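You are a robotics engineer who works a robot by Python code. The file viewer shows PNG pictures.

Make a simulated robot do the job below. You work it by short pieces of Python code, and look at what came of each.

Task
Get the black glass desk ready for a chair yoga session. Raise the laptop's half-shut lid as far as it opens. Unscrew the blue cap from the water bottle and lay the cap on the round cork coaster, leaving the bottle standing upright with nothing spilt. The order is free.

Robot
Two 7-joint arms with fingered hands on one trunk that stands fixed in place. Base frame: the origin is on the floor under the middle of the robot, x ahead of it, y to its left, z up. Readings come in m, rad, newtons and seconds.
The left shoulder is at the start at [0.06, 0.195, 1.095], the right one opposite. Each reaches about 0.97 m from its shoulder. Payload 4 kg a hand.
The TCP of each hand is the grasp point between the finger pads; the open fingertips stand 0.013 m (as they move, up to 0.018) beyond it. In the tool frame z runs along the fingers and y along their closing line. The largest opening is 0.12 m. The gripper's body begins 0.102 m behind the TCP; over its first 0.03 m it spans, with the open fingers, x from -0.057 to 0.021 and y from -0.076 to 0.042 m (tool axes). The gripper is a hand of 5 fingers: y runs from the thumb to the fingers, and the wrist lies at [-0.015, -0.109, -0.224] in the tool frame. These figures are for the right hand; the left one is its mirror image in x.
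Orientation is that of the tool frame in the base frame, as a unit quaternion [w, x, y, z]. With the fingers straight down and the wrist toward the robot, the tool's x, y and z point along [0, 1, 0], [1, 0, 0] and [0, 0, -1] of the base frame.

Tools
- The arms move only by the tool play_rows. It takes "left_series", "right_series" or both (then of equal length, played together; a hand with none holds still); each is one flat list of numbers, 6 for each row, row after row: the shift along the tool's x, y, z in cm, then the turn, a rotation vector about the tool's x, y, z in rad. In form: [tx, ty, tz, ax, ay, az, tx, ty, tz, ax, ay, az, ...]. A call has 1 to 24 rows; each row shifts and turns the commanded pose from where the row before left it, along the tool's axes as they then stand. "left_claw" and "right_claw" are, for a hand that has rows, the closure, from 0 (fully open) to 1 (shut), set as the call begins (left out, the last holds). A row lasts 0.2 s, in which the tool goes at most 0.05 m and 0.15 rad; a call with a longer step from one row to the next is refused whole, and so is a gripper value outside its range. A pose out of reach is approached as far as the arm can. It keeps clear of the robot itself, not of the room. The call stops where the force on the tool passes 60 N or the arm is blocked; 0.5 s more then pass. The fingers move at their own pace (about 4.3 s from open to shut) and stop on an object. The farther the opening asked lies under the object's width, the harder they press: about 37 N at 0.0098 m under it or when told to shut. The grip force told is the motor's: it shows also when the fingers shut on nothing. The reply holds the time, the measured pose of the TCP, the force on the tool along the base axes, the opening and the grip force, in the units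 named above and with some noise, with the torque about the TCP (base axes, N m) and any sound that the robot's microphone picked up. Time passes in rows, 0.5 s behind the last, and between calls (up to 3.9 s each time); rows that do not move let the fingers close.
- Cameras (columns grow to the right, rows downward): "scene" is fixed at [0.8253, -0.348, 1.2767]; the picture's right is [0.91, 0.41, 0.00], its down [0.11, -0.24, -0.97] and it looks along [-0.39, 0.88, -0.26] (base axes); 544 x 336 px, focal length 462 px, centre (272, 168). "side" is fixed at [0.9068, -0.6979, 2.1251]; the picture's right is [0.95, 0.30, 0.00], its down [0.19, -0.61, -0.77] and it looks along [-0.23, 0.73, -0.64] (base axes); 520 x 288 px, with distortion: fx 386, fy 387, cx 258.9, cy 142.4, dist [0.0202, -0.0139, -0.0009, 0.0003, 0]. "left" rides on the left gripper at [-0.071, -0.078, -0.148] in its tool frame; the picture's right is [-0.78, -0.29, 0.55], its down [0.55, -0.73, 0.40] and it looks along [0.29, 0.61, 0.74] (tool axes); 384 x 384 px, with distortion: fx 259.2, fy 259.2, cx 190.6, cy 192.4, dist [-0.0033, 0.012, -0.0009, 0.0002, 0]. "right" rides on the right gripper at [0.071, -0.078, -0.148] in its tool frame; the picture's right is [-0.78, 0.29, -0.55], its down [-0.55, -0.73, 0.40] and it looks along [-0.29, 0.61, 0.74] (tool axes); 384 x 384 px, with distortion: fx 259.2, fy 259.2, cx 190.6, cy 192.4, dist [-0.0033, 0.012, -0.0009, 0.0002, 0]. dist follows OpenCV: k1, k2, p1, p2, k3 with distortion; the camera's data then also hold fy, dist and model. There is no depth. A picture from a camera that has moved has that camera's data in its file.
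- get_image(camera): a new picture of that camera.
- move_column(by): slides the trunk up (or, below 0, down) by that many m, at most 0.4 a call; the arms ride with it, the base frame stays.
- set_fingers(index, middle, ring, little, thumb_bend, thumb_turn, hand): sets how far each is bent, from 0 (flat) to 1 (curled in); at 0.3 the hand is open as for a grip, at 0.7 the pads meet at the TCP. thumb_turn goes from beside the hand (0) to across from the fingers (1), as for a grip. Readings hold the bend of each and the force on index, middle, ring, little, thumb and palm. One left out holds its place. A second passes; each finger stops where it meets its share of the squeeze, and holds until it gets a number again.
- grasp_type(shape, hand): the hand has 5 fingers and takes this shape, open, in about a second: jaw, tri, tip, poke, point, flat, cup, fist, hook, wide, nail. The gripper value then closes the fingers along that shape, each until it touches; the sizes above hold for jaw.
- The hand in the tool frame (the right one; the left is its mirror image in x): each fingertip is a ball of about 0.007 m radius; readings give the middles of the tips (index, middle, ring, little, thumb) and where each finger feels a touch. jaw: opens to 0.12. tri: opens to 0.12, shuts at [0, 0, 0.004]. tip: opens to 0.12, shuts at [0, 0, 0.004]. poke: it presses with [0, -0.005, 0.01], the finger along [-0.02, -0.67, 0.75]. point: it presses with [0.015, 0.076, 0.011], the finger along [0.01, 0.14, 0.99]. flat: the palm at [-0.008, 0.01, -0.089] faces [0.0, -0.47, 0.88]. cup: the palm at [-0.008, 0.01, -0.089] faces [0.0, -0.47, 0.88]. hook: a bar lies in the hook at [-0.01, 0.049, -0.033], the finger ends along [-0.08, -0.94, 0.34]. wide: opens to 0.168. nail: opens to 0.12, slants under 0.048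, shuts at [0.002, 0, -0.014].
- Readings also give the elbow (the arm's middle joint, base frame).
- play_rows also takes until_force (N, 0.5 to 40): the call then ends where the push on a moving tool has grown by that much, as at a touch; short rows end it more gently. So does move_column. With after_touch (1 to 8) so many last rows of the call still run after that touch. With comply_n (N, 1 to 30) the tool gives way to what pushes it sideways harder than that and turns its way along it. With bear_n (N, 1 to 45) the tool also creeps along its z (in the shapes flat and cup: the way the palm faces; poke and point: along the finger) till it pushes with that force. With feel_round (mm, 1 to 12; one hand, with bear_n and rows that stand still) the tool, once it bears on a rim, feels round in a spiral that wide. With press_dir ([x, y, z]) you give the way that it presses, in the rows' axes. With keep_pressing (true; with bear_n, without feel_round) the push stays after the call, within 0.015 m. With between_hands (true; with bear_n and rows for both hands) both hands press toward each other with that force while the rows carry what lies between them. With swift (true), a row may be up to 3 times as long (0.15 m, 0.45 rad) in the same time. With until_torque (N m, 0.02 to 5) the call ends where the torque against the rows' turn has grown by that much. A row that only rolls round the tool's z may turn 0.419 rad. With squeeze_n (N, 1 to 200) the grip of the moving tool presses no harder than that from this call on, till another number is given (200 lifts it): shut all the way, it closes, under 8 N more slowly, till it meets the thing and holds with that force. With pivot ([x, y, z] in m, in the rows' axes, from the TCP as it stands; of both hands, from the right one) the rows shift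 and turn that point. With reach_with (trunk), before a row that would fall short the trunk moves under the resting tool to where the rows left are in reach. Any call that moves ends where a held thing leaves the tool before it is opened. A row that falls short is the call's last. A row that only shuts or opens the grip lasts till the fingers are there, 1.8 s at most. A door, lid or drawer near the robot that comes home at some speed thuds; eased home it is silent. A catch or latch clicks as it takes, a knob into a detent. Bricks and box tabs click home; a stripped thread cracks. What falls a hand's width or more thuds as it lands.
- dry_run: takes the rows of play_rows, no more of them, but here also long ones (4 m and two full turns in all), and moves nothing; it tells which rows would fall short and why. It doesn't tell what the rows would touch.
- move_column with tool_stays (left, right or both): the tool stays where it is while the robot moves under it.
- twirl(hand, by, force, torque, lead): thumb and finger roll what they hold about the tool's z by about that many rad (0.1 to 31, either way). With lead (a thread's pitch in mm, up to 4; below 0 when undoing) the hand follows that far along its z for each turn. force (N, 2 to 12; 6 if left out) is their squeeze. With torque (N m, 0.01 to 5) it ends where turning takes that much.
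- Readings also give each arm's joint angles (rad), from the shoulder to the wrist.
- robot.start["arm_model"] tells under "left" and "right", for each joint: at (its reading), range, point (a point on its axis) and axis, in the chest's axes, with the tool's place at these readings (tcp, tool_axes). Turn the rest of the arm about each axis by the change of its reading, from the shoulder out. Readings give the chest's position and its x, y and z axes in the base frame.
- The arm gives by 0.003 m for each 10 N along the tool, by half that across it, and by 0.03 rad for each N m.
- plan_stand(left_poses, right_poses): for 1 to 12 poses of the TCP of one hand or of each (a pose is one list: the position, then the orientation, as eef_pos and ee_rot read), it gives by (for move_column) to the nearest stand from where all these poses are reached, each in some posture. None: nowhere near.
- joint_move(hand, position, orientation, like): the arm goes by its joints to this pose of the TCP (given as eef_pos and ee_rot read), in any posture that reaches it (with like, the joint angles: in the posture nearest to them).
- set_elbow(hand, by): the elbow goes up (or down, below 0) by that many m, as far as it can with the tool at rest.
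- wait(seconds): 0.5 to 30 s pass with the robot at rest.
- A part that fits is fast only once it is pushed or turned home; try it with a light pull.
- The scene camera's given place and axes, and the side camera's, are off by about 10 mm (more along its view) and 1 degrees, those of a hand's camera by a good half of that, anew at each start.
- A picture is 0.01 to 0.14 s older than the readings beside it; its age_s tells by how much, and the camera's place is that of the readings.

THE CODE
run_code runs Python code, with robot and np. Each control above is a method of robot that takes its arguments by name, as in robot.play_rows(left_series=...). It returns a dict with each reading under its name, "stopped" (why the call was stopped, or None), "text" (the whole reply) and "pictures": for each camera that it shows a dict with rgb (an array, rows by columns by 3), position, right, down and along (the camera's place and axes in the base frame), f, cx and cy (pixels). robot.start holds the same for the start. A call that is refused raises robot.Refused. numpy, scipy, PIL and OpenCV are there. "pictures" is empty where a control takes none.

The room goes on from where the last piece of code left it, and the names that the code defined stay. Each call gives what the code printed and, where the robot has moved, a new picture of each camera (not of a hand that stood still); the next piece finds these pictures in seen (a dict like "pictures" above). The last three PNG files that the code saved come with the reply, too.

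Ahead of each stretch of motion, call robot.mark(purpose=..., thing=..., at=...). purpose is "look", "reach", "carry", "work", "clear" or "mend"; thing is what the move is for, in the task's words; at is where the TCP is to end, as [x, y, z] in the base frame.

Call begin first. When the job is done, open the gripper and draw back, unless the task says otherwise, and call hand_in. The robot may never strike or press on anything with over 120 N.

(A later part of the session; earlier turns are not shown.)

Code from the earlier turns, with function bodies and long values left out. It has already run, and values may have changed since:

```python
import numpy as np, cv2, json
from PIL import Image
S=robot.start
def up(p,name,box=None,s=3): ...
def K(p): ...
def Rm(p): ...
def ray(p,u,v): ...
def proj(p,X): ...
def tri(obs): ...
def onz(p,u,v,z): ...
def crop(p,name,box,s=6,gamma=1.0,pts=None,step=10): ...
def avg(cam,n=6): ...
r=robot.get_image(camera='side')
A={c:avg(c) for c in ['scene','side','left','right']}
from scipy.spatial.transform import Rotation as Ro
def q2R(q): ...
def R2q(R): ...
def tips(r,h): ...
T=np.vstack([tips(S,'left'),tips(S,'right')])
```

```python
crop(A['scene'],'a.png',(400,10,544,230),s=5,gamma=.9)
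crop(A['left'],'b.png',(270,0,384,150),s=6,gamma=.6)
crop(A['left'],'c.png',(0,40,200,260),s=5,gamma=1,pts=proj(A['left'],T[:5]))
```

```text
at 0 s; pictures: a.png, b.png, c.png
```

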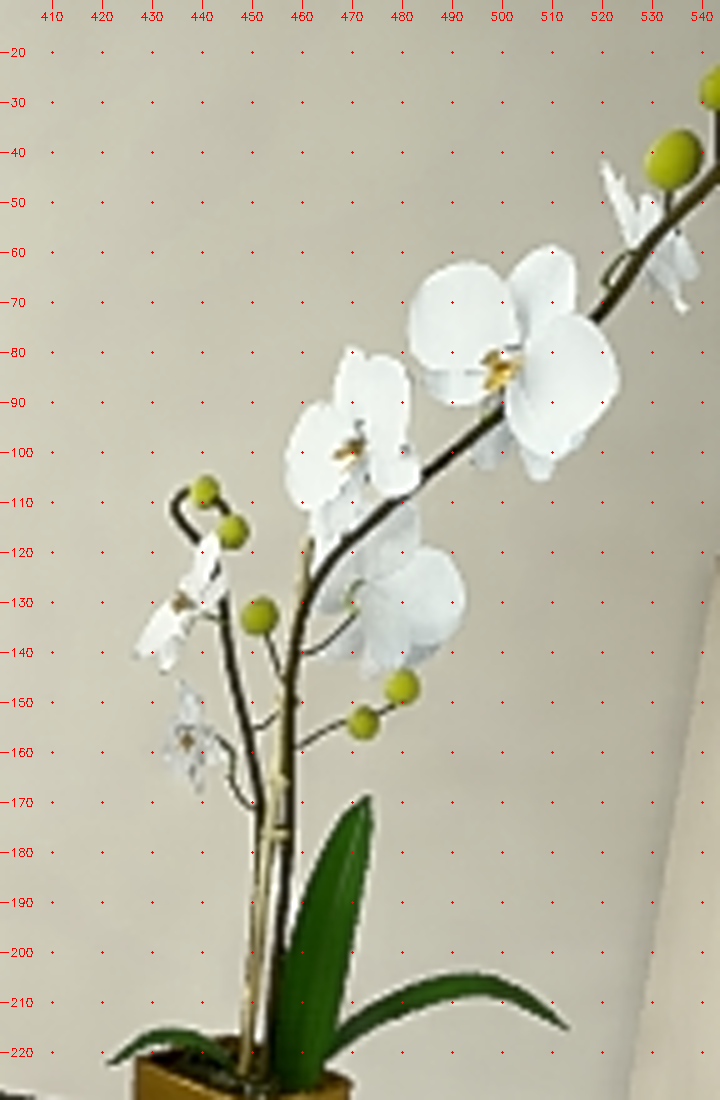

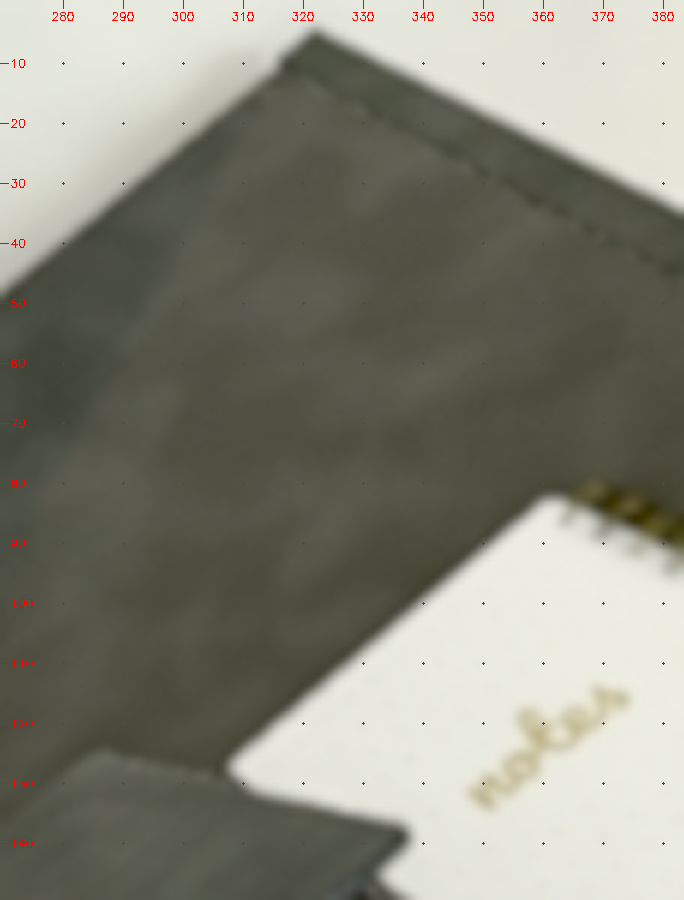

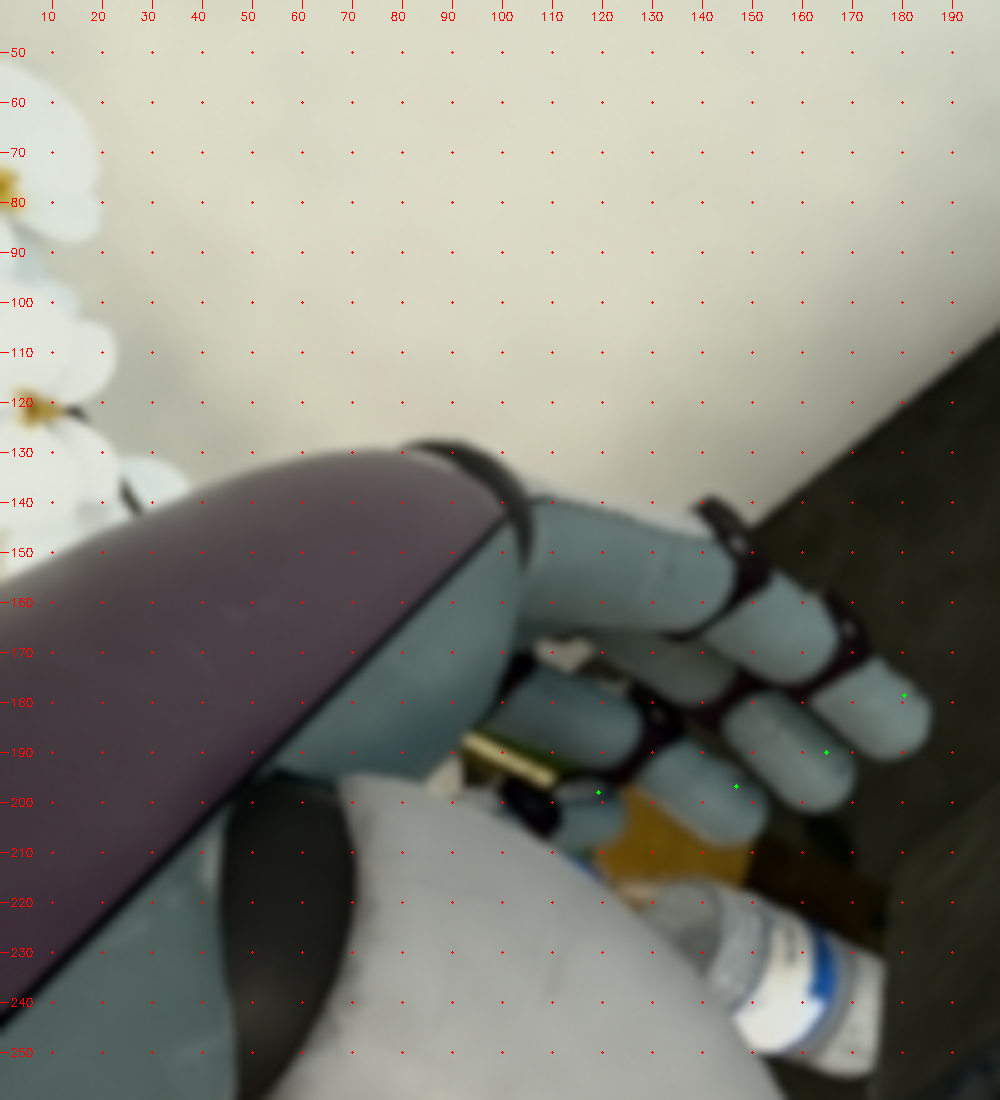

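```python
from scipy.optimize import least_squares
CAMS=['scene','side','left','right']
corr={c:np.zeros(6) for c in CAMS}
def fix(p,c,x=None):
    x=corr[c] if x is None else x
    R=Rm(p);U,_,Vt=np.linalg.svd(R);R=U@Vt
    R2=R@Ro.from_rotvec(x[:3]).as_matrix();q=dict(p)
    q['position']=np.array(p['position'])+R@x[3:];q['right'],q['down'],q['along']=R2.T;return q
V={c:(c,A[c]) for c in CAMS}
known=[('scene',T[9],101,107.5),('scene',T[8],174.5,102),('scene',T[7],183.5,118.5),('scene',T[6],193,121),('scene',T[4],213.3,116),('scene',T[0],270.7,122.7),
('side',T[9],189.3,187),('side',T[8],222.5,202),('side',T[4],211.7,123.5),('side',T[0],241,131),
('left',T[0],177.5,183.5),('left',T[1],162.5,194),('left',T[2],145,201),('right',T[5],199.5,183.5),('right',T[6],215.5,194),('right',T[7],233.5,201.5)]
OB={
'lidR':[('scene',271.3,273),('side',248.3,202.5),('left',337.5,138)],
'lidL':[('scene',315.3,208.3),('left',173,266)],
'hingeR':[('side',293,230),('left',286,124.5),('right',16,146)],
'baseR':[('side',238.8,222.5),('left',367,193)],
'nbFL':[('side',282.5,233.3),('left',306.8,127.3),('right',19,166.5)],
'nbFR':[('side',277,265),('left',360.5,81.5),('right',83.5,195)],
'nbNR':[('side',225.7,257.5),('right',38.5,287.5)],
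'dFR':[('left',322,4.5),('right',165.7,142)],
'dNR':[('side',204.7,272.5),('right',58.5,338.5)],
'dNL':[('side',272,128.2),('scene',334,217.3),('left',105.5,363)],
'F1':[('scene',499.5,84),('side',348,101.7),('left',.5,77)],
'F2':[('scene',469.5,100),('side',336,101.7),('left',7,121.3)],
'b1':[('scene',534.3,41.5),('side',362.5,89)],'b2':[('scene',440.5,108),('side',323.7,94.7)],'b3':[('scene',446,115.7),('side',326.8,99.5)],
'b4':[('scene',451.3,132.7),('side',329.2,108.5)],'b5':[('scene',472.3,154),('side',337.3,122.3)],'b6':[('scene',480,147),('side',340.5,121.2)],
'F3':[('scene',435.5,130),('side',321.7,105.8)],'F4':[('scene',437,157.5),('side',322.5,117.3)],
'leaf1':[('scene',473,169),('side',337.8,126.3)],'leaf2':[('scene',513,215),('side',356,145)],'leaf3':[('scene',421.3,222),('side',315,146)],
'cap':[('scene',384,186),('side',295.6,135.5)],
'potB':[('scene',445,273),('side',325,168.7)],'potT':[('scene',451,231),('side',327.3,152)],
'tpNR':[('left',304.5,227),('scene',273.5,308.7)],'tpFR':[('left',284,203),('scene',308.3,314.5)],
}
def BA(verbose=True):
    names=list(OB)
    X0=[tri([(fix(V[v][1],V[v][0]),a,b) for v,a,b in OB[n]])[0] for n in names]
    x0=np.concatenate([corr[c] for c in CAMS]+X0)
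    def res(x):
        cc={c:x[6*i:6*i+6] for i,c in enumerate(CAMS)}
        F={v:fix(p,c,cc[c]) for v,(c,p) in V.items()}
        r=[]
        for c in CAMS:
            k=1 if c in('scene','side') else .55
            r+=list(cc[c]/(k*np.array([.011,.011,.011,.007,.007,.012])))
        for v,X,a,b in known: r+=list((proj(F[v],X)[0]-[a,b])/(1.0 if V[v][0] in('scene','side') else 3.))
        for i,n in enumerate(names):
            X=x[24+3*i:27+3*i]
            for v,a,b in OB[n]: r+=list((proj(F[v],X)[0]-[a,b])/.6)
        return np.array(r)
    s=least_squares(res,x0,loss='soft_l1',f_scale=2,x_scale=.01)
    for i,c in enumerate(CAMS): corr[c]=s.x[6*i:6*i+6];print(c,np.round(corr[c],4))
    PT={n:s.x[24+3*i:27+3*i] for i,n in enumerate(names)}
    F={v:fix(p,c) for v,(c,p) in V.items()}
    if verbose:
        for n in names: print(n,np.round(PT[n],4),[np.round(proj(F[v],PT[n])[0]-[a,b],1).tolist() for v,a,b in OB[n]])
        print([np.round(proj(F[v],X)[0]-[a,b],1).tolist() for v,X,a,b in known])
    return PT,F
PT,F=BA()
```

```text
scene [ 0.0027 -0.0064 -0.0181 -0.0029  0.0063  0.0089]
side [-0.0074 -0.0069  0.0015  0.0003  0.0031  0.01  ]
left [-0.0047 -0.0008 -0.0064  0.0027 -0.0035 -0.0075]
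right [-0.0005  0.0112  0.0023  0.0007 -0.0035  0.0055]
lidR [0.5338 0.2897 0.9013] [[0.0, 0.1], [-0.4, -0.2], [-0.1, -0.1]]
lidL [0.4922 0.626  0.8996] [[0.2, -0.1], [0.1, 0.1]]
hingeR [0.7226 0.3093 0.7688] [[-0.9, -0.0], [-0.2, 0.4], [0.4, -0.3]]
baseR [0.4901 0.2816 0.7622] [[-0.2, 0.1], [-0.1, -0.0]]
nbFL [0.6868 0.2789 0.7641] [[-0.4, 0.9], [-0.1, -0.3], [-0.3, -0.2]]
nbFR [0.7092 0.1401 0.7603] [[1.3, -0.9], [0.4, 0.4], [0.3, 0.1]]
nbNR [0.5005 0.1087 0.7552] [[0.5, -0.1], [0.0, 0.2]]
dFR [1.0264 0.0318 0.7472] [[-0.1, -0.0], [-0.0, 0.1]]
dNR [0.4408 0.0277 0.7419] [[0.0, -0.0], [0.0, 0.0]]
dNL [0.4366 0.9793 0.7466] [[-0.0, -0.1], [0.4, -0.3], [0.4, 0.2]]
F1 [0.8432 0.6928 1.1987] [[0.0, -0.0], [-0.0, -0.1], [0.1, 0.0]]
F2 [0.7909 0.7351 1.1587] [[-0.0, 0.3], [-0.1, 0.2], [-0.3, -0.1]]
b1 [0.8911 0.6741 1.2806] [[-0.0, -0.0], [0.0, 0.0]]
b2 [0.7267 0.8226 1.1278] [[-0.2, -0.0], [0.5, 0.1]]
b3 [0.7422 0.8121 1.1118] [[0.0, 0.0], [-0.0, -0.0]]
b4 [0.7592 0.7975 1.0752] [[0.1, 0.0], [-0.2, -0.0]]
b5 [0.8099 0.7521 1.0394] [[-0.1, -0.0], [0.1, 0.0]]
b6 [0.8236 0.7375 1.0595] [[-0.0, -0.0], [0.0, 0.0]]
F3 [0.7229 0.8059 1.077 ] [[0.0, 0.0], [-0.1, -0.0]]
F4 [0.7329 0.8097 1.0099] [[0.0, 0.0], [-0.1, -0.0]]
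leaf1 [0.815  0.7745 1.0002] [[-0.2, -0.0], [0.4, 0.1]]
leaf2 [0.911  0.7865 0.9009] [[0.0, 0.0], [-0.0, -0.0]]
leaf3 [0.716  0.7773 0.8518] [[0.2, 0.0], [-0.4, -0.1]]
cap [0.6303 0.7095 0.9508] [[-0.1, -0.0], [0.2, 0.0]]
potB [0.7849 0.7433 0.7459] [[0.1, 0.0], [-0.1, -0.0]]
potT [0.7858 0.7521 0.8509] [[-0.1, -0.0], [0.3, 0.1]]
tpNR [0.4904 0.4026 0.76  ] [[0.5, 0.2], [0.6, -0.2]]
tpFR [0.5583 0.4111 0.7602] [[-0.6, -0.3], [-0.6, 0.3]]
[[-0.6, 0.6], [0.2, -0.3], [0.1, -0.3], [0.3, 0.0], [-0.4, -0.4], [-0.4, 0.4], [-0.1, 0.0], [0.2, 0.1], [-0.5, 0.1], [-0.3, 0.2], [0.4, -1.7], [0.4, -1.4], [0.4, -2.0], [-1.5, -0.9], [-1.6, -0.9], [-0.9, -0.2]]
at 0 s; pictures: none, as the robot has not moved
```

```python
np.set_printoptions(precision=4,suppress=True,linewidth=160)
for uv in [(279,142.8),(269.6,143),(288.5,142.7),(279.5,136.4),(278.5,149.3)]: print('coaster side',onz(F['side'],*uv,.75))
for uv in [(365,235),(347,226.2),(358,240.3)]: print('coaster scene',onz(F['scene'],*uv,.75))
for uv in [(121,323),(133,337),(125,333)]: print('coaster left',onz(F['left'],*uv,.75))
print('chair top',tri([(F['scene'],228,192),(F['side'],214,124)]))
# bottle profile from scene
def onplane(p,u,v,X0,n):
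    o,r=ray(p,u,v);return o+r*((X0-o)@n)/(r@n)
n=PT['cap']-F['scene']['position'];n[2]=0;n/=np.linalg.norm(n)
for a,b in [((377.5,183),(390.8,183)),((377.3,189.5),(390.4,190)),((378,193),(389.3,193)),((373.5,204),(392,204)),((368.7,214),(394.5,215)),((366.8,225),(395,226)),((365.5,243),(393.6,245))]:
    a3=onplane(F['scene'],*a,PT['cap'],n);b3=onplane(F['scene'],*b,PT['cap'],n);print((a3+b3)/2,np.linalg.norm(a3-b3))
AM=S['arm_model']
def fk(h,q,chest=None):
    m=AM[h];R=np.eye(3);t=np.zeros(3);pts=[]
    for i in range(7):
        p=np.array(m['point'][i]);a=np.array(m['axis'][i]);a/=np.linalg.norm(a)
        pts.append(R@p+t)
        Ri=Ro.from_rotvec(a*(q[i]-m['at'][i])).as_matrix()
        t=R@(p-Ri@p)+t;R=R@Ri
    c=np.array(S['chest position']) if chest is None else np.array(chest)
    TA=np.array(m['tool_axes']).T;U,_,Vt=np.linalg.svd(TA)
    return R@np.array(m['tcp'])+t+c,R@(U@Vt),np.array(pts)+c
def ik(h,p,R,q0,chest=None):
    lo,hi=np.array(AM[h]['range']).T;q0=np.clip(q0,lo+1e-3,hi-1e-3)
    def res(q):
        a,b,_=fk(h,q,chest);return np.r_[a-p,.3*Ro.from_matrix(b@R.T).as_rotvec(),.003*(q-q0)]
    s=least_squares(res,q0,bounds=(lo,hi));return s.x,np.linalg.norm(s.fun[:6])
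R0=np.array([[0,1,0],[1,0,0],[0,0,-1.]]).T
def Rz(d): return Ro.from_euler('z',d,degrees=True).as_matrix()
def Rdown(psi,lean=0): return Rz(psi)@Ro.from_euler('y',-lean,degrees=True).as_matrix()@R0
for spot in [(0.75,0.2,.96),(0.56,0.19,1.0)]:
    print(spot)
    for sg in (1,-1):
        q=np.array(S['left_joint angles'])
        for psi in range(0,181,20):
            q,e=ik('left',np.array(spot),Rdown(sg*psi),q);print(sg*psi,np.round(q,2),round(e,4))
            if e>.005:break
crop(A['scene'],'a.png',(0,170,300,336),s=5,gamma=.45)
crop(A['side'],'b.png',(90,100,260,288),s=6,gamma=.45)
```

```text
coaster side [0.5106 0.8628 0.75  ]
coaster side [0.4622 0.8458 0.75  ]
coaster side [0.5598 0.8792 0.75  ]
coaster side [0.4985 0.9163 0.75  ]
coaster side [0.5225 0.8105 0.75  ]
coaster scene [0.5592 0.8735 0.75  ]
coaster scene [0.4953 0.9143 0.75  ]
coaster scene [0.5508 0.8283 0.75  ]
coaster left [0.506  0.9112 0.75  ]
coaster left [0.461 0.878 0.75 ]
coaster left [0.4787 0.9019 0.75  ]
chair top (array([0.1558, 0.8066, 0.8371]), [array([ 0.9, -0.2]), array([-0.5,  0.1])])
[0.6302 0.7094 0.9581] 0.030286227502554487
[0.6308 0.7095 0.9416] 0.029954472856406594
[0.6309 0.7096 0.9336] 0.025888867692871305
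[0.6309 0.7096 0.9061] 0.04268993744937906
[0.6301 0.7094 0.8796] 0.0599359088571284
[0.6306 0.7095 0.8515] 0.06596137813212352
[0.631  0.7096 0.8034] 0.06652939775808918
(0.75, 0.2, 0.96)
0 [-0.44  0.81 -0.5   1.44 -0.11  0.35  0.17] 0.0001
20 [-0.66  0.97 -0.81  1.42 -0.05  0.41  0.57] 0.0
40 [-0.74  1.13 -0.98  1.32 -0.01  0.6   0.94] 0.0
60 [-0.72  1.25 -1.04  1.16  0.01  0.87  1.27] 0.0
80 [-0.63  1.34 -1.04  0.9   0.01  1.21  1.56] 0.0001
100 [-0.42  1.44 -0.92  0.46 -0.04  1.64  1.86] 0.0002
120 [-0.12  1.41  0.62  0.38 -1.4   2.    2.36] 0.017
0 [-0.44  0.81 -0.5   1.44 -0.11  0.35  0.17] 0.0001
-20 [-0.15  0.74 -0.13  1.36 -0.09  0.45 -0.31] 0.0001
-40 [ 0.06  0.79  0.15  1.2  -0.03  0.68 -0.75] 0.0
-60 [ 0.16  0.9   0.32  0.97 -0.04  0.98 -1.08] 0.0
-80 [ 0.16  1.1   0.46  0.6  -0.13  1.37 -1.36] 0.0001
-100 [ 0.21  1.41  1.75  0.39 -1.37  1.81 -1.48] 0.0127
(0.56, 0.19, 1.0)
0 [ 0.13  0.18  0.24  2.31 -1.57  0.37  1.41] 0.0005
20 [ 0.06  0.22  0.25  2.31 -1.57  0.64  1.76] 0.0
40 [-0.03  0.29  0.27  2.25 -1.43  0.91  2.01] 0.0
60 [-0.1   0.38  0.27  2.14 -1.26  1.15  2.22] 0.0
80 [-0.16  0.47  0.25  1.99 -1.09  1.36  2.42] 0.0
100 [-0.19  0.56  0.23  1.83 -0.92  1.52  2.62] 0.0
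120 [-0.2   0.64  0.21  1.66 -0.74  1.66  2.82] 0.0
140 [-0.26  0.71  0.07  1.49 -0.52  1.74  3.  ] 0.0
160 [-0.54  0.85 -0.47  1.3  -0.09  1.76  3.  ] 0.0001
180 [-0.67  1.08 -1.    1.14  0.43  1.9   3.  ] 0.0001
0 [ 0.13  0.18  0.24  2.31 -1.57  0.37  1.41] 0.0005
-20 [ 0.41  0.19  0.52  2.25 -1.08  0.25  0.62] 0.0003
-40 [ 0.9   0.37  1.11  2.11 -0.69  0.45 -0.13] 0.0001
-60 [ 1.02  0.58  1.31  1.97 -0.62  0.72 -0.54] 0.0
-80 [ 0.98  0.76  1.38  1.82 -0.59  1.01 -0.86] 0.0
-100 [ 0.89  0.89  1.41  1.67 -0.59  1.3  -1.13] 0.0
-120 [ 0.78  0.99  1.41  1.54 -0.61  1.57 -1.38] 0.0
-140 [ 0.67  1.06  1.41  1.44 -0.65  1.81 -1.62] 0.0
-160 [ 0.58  1.11  1.41  1.38 -0.72  2.01 -1.87] 0.0
-180 [ 0.4   0.95  1.07  1.36 -0.64  2.01 -2.32] 0.0001
at 0 s; pictures: a.png, b.png
```

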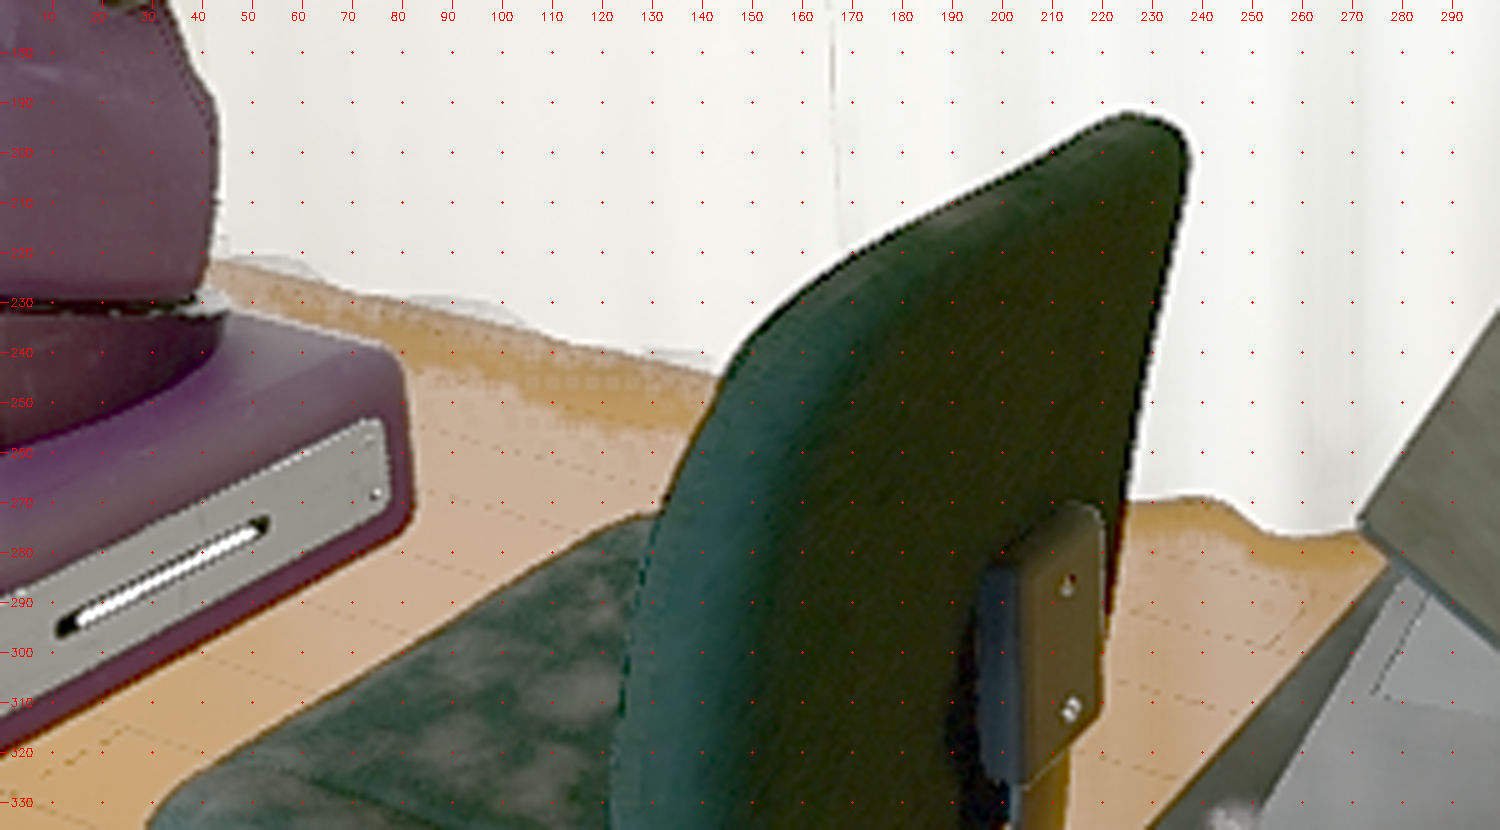

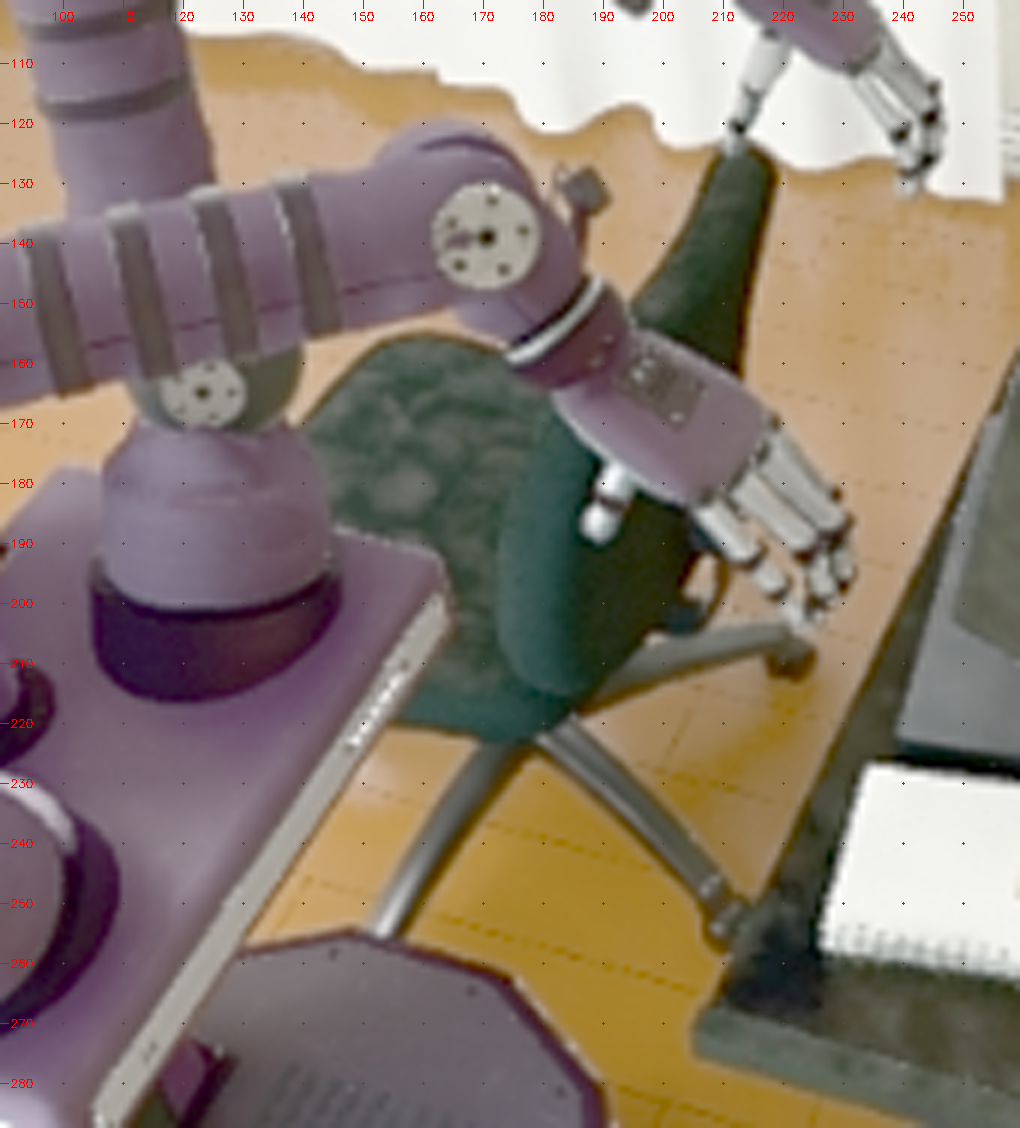

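```python
from scipy.spatial.transform import Slerp
from scipy.interpolate import PchipInterpolator
last=dict(S)
def pose(h): return np.array(last[h+'_eef_pos']),q2R(last[h+'_ee_rot'])
def torows(p0,R0_,poses):
    rows=[];p,R=np.array(p0,float),R0_
    for p1,R1 in poses:
        rows+=list(100*R.T@(np.array(p1)-p))+list(Ro.from_matrix(R.T@R1).as_rotvec());p,R=np.array(p1,float),R1
    return [float(v) for v in rows]
def path(way,vm=.035,wm=.12,n=None,ease=True):
    ps=np.array([w[0] for w in way],float);Rs=Ro.from_matrix([w[1] for w in way])
    d=[max(np.linalg.norm(ps[i+1]-ps[i])/vm,(Rs[i].inv()*Rs[i+1]).magnitude()/wm,1e-3) for i in range(len(way)-1)]
    s=np.r_[0,np.cumsum(d)];f=PchipInterpolator(s,ps);g=Slerp(s,Rs)
    if n is None: n=int(np.ceil(s[-1]+(2 if ease else 0)))
    w=np.ones(n)
    if ease: w=np.minimum(1,np.minimum(np.arange(1,n+1),np.arange(n,0,-1))/3.)
    u=np.clip(np.cumsum(w)/w.sum()*s[-1],0,s[-1])
    return [(f(x),g(x).as_matrix()) for x in u]
def show(r,hs=('left','right')):
    print('t',r.get('clock'),'stopped:',r['stopped'])
    for h in hs:
        if h+'_eef_pos' not in r: continue
        R=q2R(r[h+'_ee_rot'])
        print(h,r[h+'_eef_pos'],'y',np.round(R[:,1],3),'z',np.round(R[:,2],3),'F',r[h+'_wrist_force'],'T',r[h+'_torque'],'w',r[h+'_grip_width'],r[h+'_finger_force'],r[h+'_finger forces'])
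        print('   q',r[h+'_joint angles'],'elbow',r[h+'_elbow'],'bend',r[h+'_bend'])
    for k in r:
        if k not in S and k!='pictures': print('  +',k,r[k])
    ex=[l for l in r['text'].split('\n') if l.split(':')[0] not in r]
    if ex: print('  text:',ex)
    print('  chest',r.get('chest position'))
def do(r,hs=('left','right')):
    last.update({k:v for k,v in r.items()});show(r,hs);return r
def dry(h,poses):
    r=robot.dry_run(**{h+'_series':torows(*pose(h),poses)});print(r['text'])
def Rside(az,pitch=0):
    z=np.array([np.cos(np.radians(az)),np.sin(np.radians(az)),0]);x=np.array([0,0,1.]);R=np.stack([x,np.cross(z,x),z],1)
    return R@Ro.from_euler('y',-pitch,degrees=True).as_matrix()
B0=np.array([.6305,.7095]);W=np.array([.76,.19]);CO=np.array([.5108,.863])
seq=[((*B0,1.02),Rdown(25)),((*B0,.96),Rdown(25)),((*B0,1.08),Rdown(25)),((.73,.5,1.09),Rdown(-10)),((*W,1.05),Rdown(-65)),((*W,.96),Rdown(-65)),((*W,.96),Rdown(10)),((*W,.96),Rdown(85)),((*W,1.02),Rdown(75)),((.5,.6,1.04),Rdown(60)),((*CO,.9),Rdown(60)),((*CO,.77),Rdown(62))]
dry('left',seq)
dry('right',[((.64,.0,1.0),Rside(55,20)),((.71,.1,.85),Rside(60)),((.765,.2,.845),Rside(60))])
print(robot.plan_stand(left_poses=[[*CO,.77]+R2q(Rdown(62)),[*W,.96]+R2q(Rdown(-60)),[*B0,1.06]+R2q(Rdown(30))])['text'])
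crop(A['right'],'a.png',(0,260,100,360),s=9,gamma=.4)
print(onz(F['right'],43,310,.745),onz(F['side'],219,260,.745))
```

```text
every row is in reach
left fingertips at the last pose, as now bent (base frame): [[0.547, 0.918, 0.767], [0.532, 0.926, 0.767], [0.518, 0.935, 0.772], [0.505, 0.943, 0.79], [0.479, 0.802, 0.769]]
every row is in reach
right fingertips at the last pose, as now bent (base frame): [[0.824, 0.17, 0.852], [0.824, 0.17, 0.835], [0.822, 0.165, 0.818], [0.814, 0.149, 0.803], [0.706, 0.234, 0.846]]
by: None
[0.4719 0.0794 0.745 ] [0.4741 0.0945 0.745 ]
at 0 s; pictures: scene, side, a.png
```

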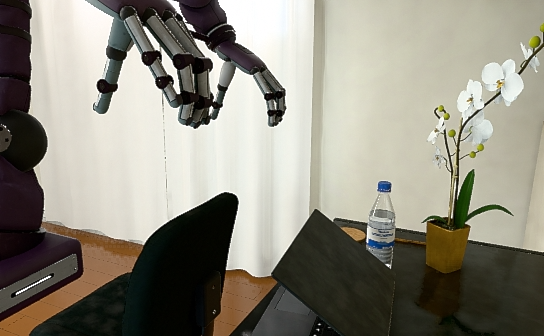

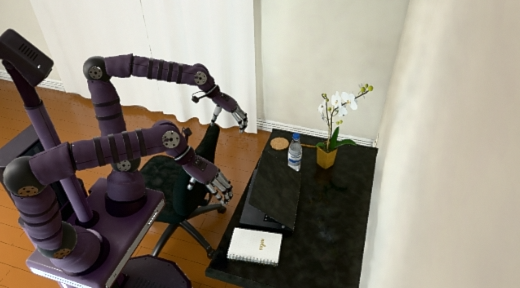

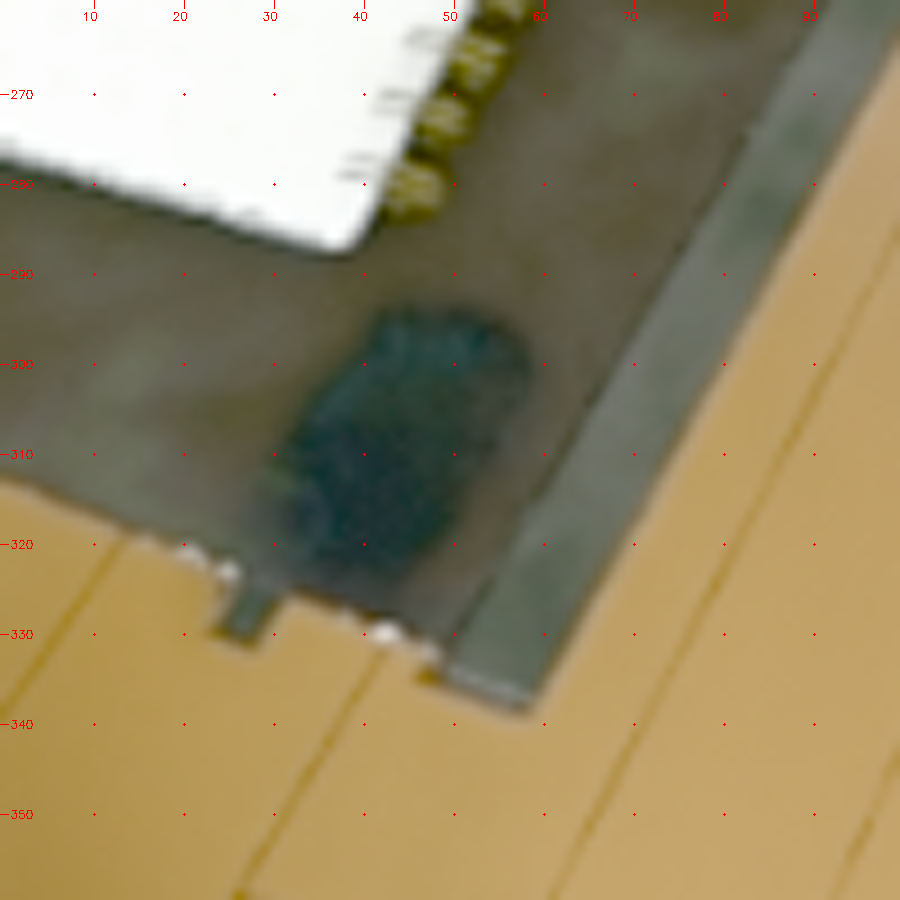

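```python
AZ=60
zR=Rside(AZ)[:,2]
preR=np.array([*W,.85])-.10*zR
wayR=[pose('right'),((.62,.03,1.02),Slerp([0,1],Ro.from_matrix([pose('right')[1],Rside(AZ)]))(.65).as_matrix()),(preR,Rside(AZ))]
pr=path(wayR);print(len(pr))
q=np.array(S['right_joint angles'])
for p,R in pr+[(np.array([*W,.848])+.01*zR,Rside(AZ))]:
    q,e=ik('right',p,R,q);a,b,pts=fk('right',q);print(np.round(p,3),np.round(q,2),round(e,4),np.round(pts[3],2),np.round(pts[5],2))
dry('right',pr)
```

```text
17
[0.492 0.054 1.192] [-0.84  0.23 -0.19  1.65  2.44 -0.99 -2.26] 0.0 [ 0.14 -0.23  1.44] [0.38 0.03 1.41]
[0.501 0.049 1.182] [-0.81  0.21 -0.2   1.71  2.45 -0.89 -2.23] 0.0 [ 0.14 -0.24  1.44] [0.39 0.01 1.4 ]
[0.516 0.043 1.165] [-0.76  0.18 -0.23  1.79  2.46 -0.72 -2.18] 0.0 [ 0.14 -0.25  1.44] [ 0.39 -0.01  1.37]
[0.531 0.038 1.148] [-0.71  0.17 -0.25  1.87  2.48 -0.55 -2.13] 0.0 [ 0.14 -0.26  1.44] [ 0.4  -0.04  1.35]
[0.545 0.035 1.129] [-0.66  0.17 -0.28  1.94  2.48 -0.38 -2.07] 0.0 [ 0.14 -0.26  1.43] [ 0.41 -0.06  1.31]
[0.56  0.032 1.109] [-0.62  0.2  -0.31  2.    2.48 -0.19 -2.01] 0.0 [ 0.15 -0.26  1.43] [ 0.41 -0.07  1.28]
[0.575 0.031 1.088] [-0.59  0.25 -0.37  2.05  2.49  0.01 -1.96] 0.0 [ 0.17 -0.26  1.43] [ 0.42 -0.09  1.24]
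[0.59  0.03  1.066] [-0.55  0.31 -0.4   2.08  2.52  0.21 -1.92] 0.0 [ 0.19 -0.25  1.42] [ 0.43 -0.1   1.2 ]
[0.605 0.03  1.044] [-0.49  0.4  -0.41  2.1   2.55  0.42 -1.87] 0.0 [ 0.22 -0.24  1.41] [ 0.43 -0.11  1.16]
[0.62  0.03  1.021] [-0.43  0.51 -0.41  2.1   2.58  0.61 -1.83] 0.0 [ 0.25 -0.23  1.39] [ 0.44 -0.12  1.11]
[0.635 0.033 0.996] [-0.37  0.62 -0.4   2.07  2.61  0.77 -1.79] 0.0 [ 0.28 -0.22  1.37] [ 0.45 -0.12  1.07]
[0.65  0.041 0.97 ] [-0.33  0.75 -0.37  2.03  2.66  0.91 -1.76] 0.0 [ 0.31 -0.21  1.34] [ 0.46 -0.11  1.03]
[0.665 0.053 0.942] [-0.29  0.89 -0.34  1.96  2.72  1.04 -1.73] 0.0 [ 0.35 -0.19  1.3 ] [ 0.47 -0.1   0.98]
[0.68  0.068 0.912] [-0.25  1.03 -0.3   1.86  2.77  1.14 -1.69] 0.0 [ 0.37 -0.18  1.26] [ 0.48 -0.08  0.93]
[0.695 0.085 0.882] [-0.22  1.18 -0.26  1.74  2.82  1.22 -1.66] 0.0 [ 0.39 -0.17  1.21] [ 0.49 -0.06  0.88]
[0.705 0.097 0.861] [-0.2   1.28 -0.24  1.64  2.85  1.26 -1.63] 0.0 [ 0.4  -0.16  1.18] [ 0.5  -0.04  0.85]
[0.71  0.103 0.85 ] [-0.19  1.34 -0.22  1.59  2.86  1.27 -1.63] 0.0 [ 0.41 -0.16  1.16] [ 0.5  -0.04  0.83]
[0.765 0.199 0.848] [-0.13  1.53  0.05  1.19  2.86  1.02 -1.84] 0.0001 [ 0.41 -0.14  1.09] [0.56 0.06 0.83]
every row is in reach
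right fingertips at the last pose, as now bent (base frame): [[0.769, 0.073, 0.858], [0.769, 0.073, 0.841], [0.767, 0.068, 0.823], [0.759, 0.052, 0.808], [0.651, 0.137, 0.851]]
at 0 s; pictures: scene, side
```

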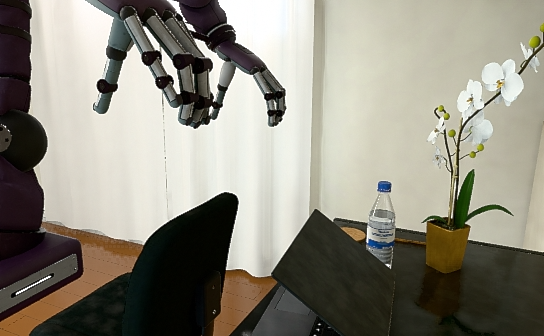

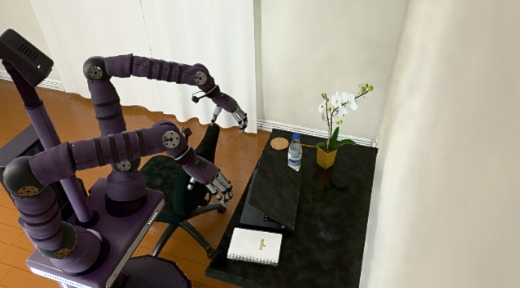

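```python
AZ=72
zR=Rside(AZ)[:,2]
preR=np.array([*W,.85])-.10*zR
wayR=[pose('right'),((.63,.03,1.02),Slerp([0,1],Ro.from_matrix([pose('right')[1],Rside(AZ)]))(.65).as_matrix()),(preR,Rside(AZ))]
PSI0=28
cT=np.array([.0025,.0008,0])
hov=np.array([*B0,1.01])-Rdown(PSI0)@cT
robot.mark(purpose='reach',thing='blue cap of the water bottle',at=[float(hov[0]),float(hov[1]),.96])
do(robot.grasp_type(shape='tri',hand='left'),['left'])
wayL=[pose('left'),((.595,.675,1.06),Rdown(24)),(hov,Rdown(PSI0))]
n=max(len(path(wayR)),len(path(wayL)))
r=do(robot.play_rows(left_series=torows(*pose('left'),path(wayL,n=n)),right_series=torows(*pose('right'),path(wayR,n=n)),left_claw=.45,right_claw=0))
print(hov,r['left_fingertips'])
A1={c:avg(c,4) for c in CAMS}
capPts=[[B0[0]+.015*np.cos(a),B0[1]+.015*np.sin(a),z] for a in np.arange(0,6.28,.4) for z in (.96,.9415)]
T1=np.vstack([tips(last,'left'),tips(last,'right')])
crop(A1['left'],'a.png',(130,150,330,350),s=5,pts=proj(fix(A1['left'],'left'),capPts+list(T1[:5])))
crop(A1['scene'],'b.png',(330,100,470,230),s=7,pts=proj(fix(A1['scene'],'scene'),T1[:5]))
```

```text
t 0.9 stopped: None
left [0.3801, 0.4708, 1.1253] y [ 1.     0.    -0.003] z [-0.003  0.    -1.   ] F [0.0, 0.3, 0.0] T [0.03, -0.02, 0.03] w 0.12 0.1 [0.0, 0.0, 0.0, 0.0, 0.0, 0.1]
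   q [0.48, -0.342, -0.005, 2.025, 0.054, 0.74, -0.63] elbow [-0.0119, 0.2789, 1.437] bend [0.3, 0.3, 0.92, 0.92, 0.3, 0.97]
  chest [-0.0005, 0.0009, 1.0956]
t 6.0 stopped: None
left [0.6303, 0.7052, 1.0127] y [0.882 0.472 0.001] z [ 0.004 -0.005 -1.   ] F [-0.1, -0.1, -0.7] T [-0.02, 0.0, 0.02] w 0.0674 0.1 [0.0, 0.0, 0.0, 0.1, 0.0, 0.0]
   q [0.56, 0.688, -0.086, 0.892, -0.133, 0.719, -0.155] elbow [0.2732, 0.4067, 1.2812] bend [0.48, 0.48, 0.95, 0.96, 0.47, 1.0]
right [0.7275, 0.0929, 0.8505] y [ 0.952 -0.307 -0.001] z [0.307 0.952 0.003] F [0.0, -0.4, 0.7] T [-0.01, -0.02, -0.02] w 0.1201 0.0 [0.0, 0.1, 0.0, 0.0, 0.1, 0.0]
   q [0.438, 1.48, 0.522, 1.344, 2.08, 0.768, -1.855] elbow [0.3901, -0.3175, 1.0501] bend [0.3, 0.3, 0.3, 0.3, 0.3, 0.97]
  + left joints allow a turn about the tool's z of [0.524, -1.222]
  + right joints allow a turn about the tool's z of [2.618, -1.571]
  chest [0.0028, 0.0011, 1.095]
[0.631  0.7069 1.01  ] [[-0.008, 0.04, 0.0059], [0.0093, 0.0396, 0.0047], [0.024, -0.0093, -0.0645], [0.0369, -0.0118, -0.0729], [-0.0001, -0.0401, 0.0026]]
at 6 s; pictures: scene, right, left, side, a.png, b.png
```

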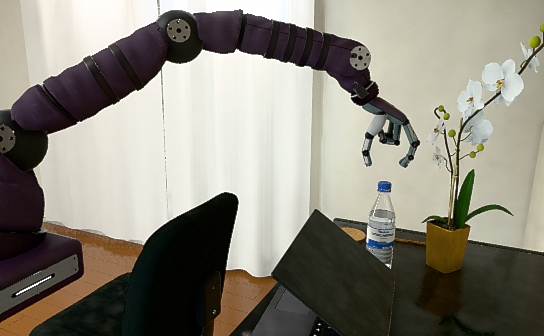

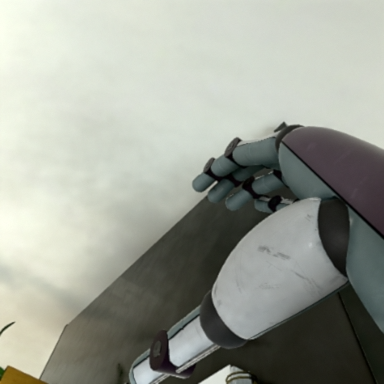

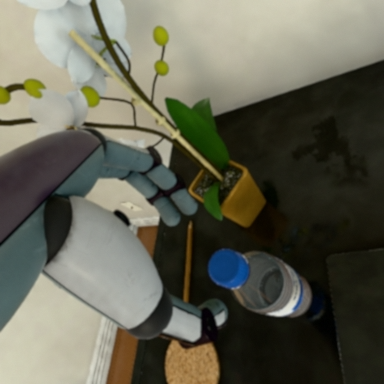

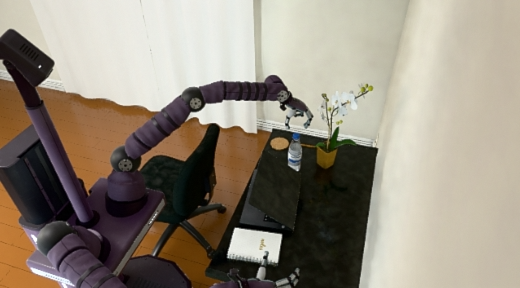

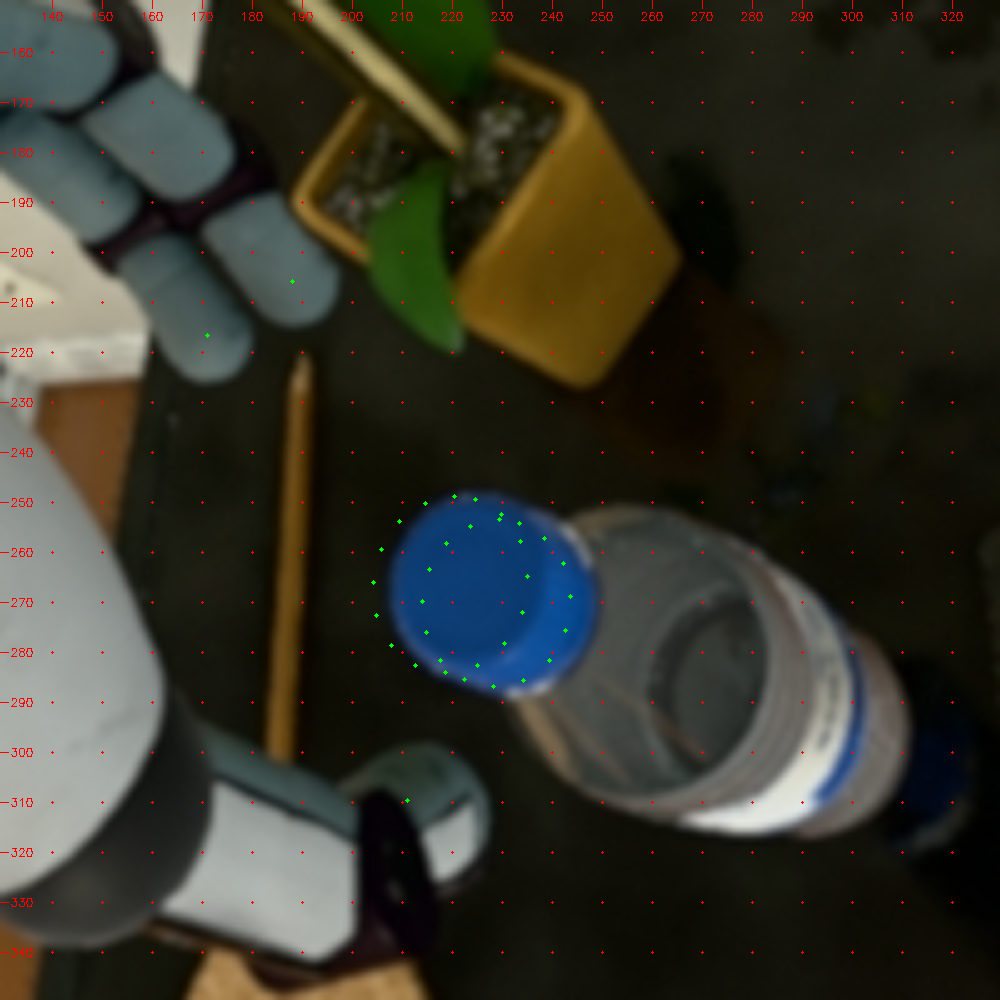

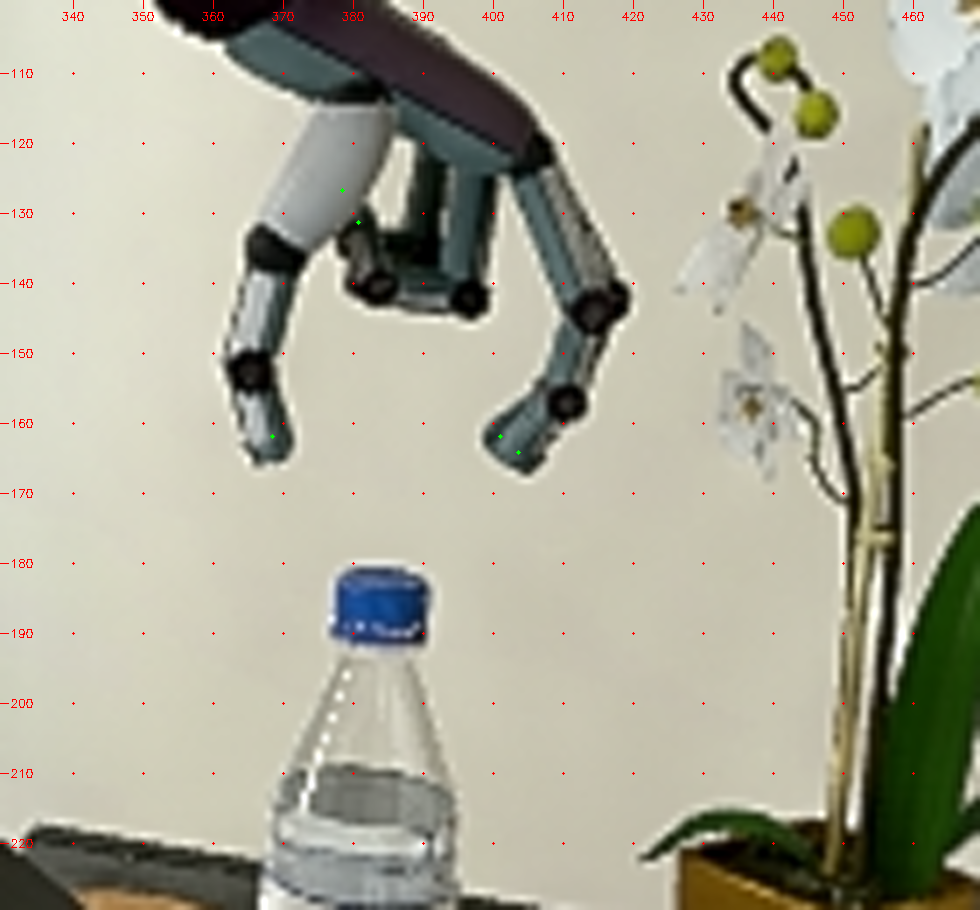

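```python
crop(A1['left'],'a.png',(0,0,280,230),s=5,pts=proj(fix(A1['left'],'left'),[PT[k] for k in ['b2','b3','b4','b5','b6','leaf1','leaf2','leaf3','potB','potT']]))
cop=[[CO[0]+.051*np.cos(a),CO[1]+.051*np.sin(a),.75] for a in np.arange(0,6.28,.3)]
crop(A1['left'],'b.png',(140,230,384,384),s=5,gamma=.6,pts=proj(fix(A1['left'],'left'),cop))
```

```text
at 6 s; pictures: a.png, b.png
```

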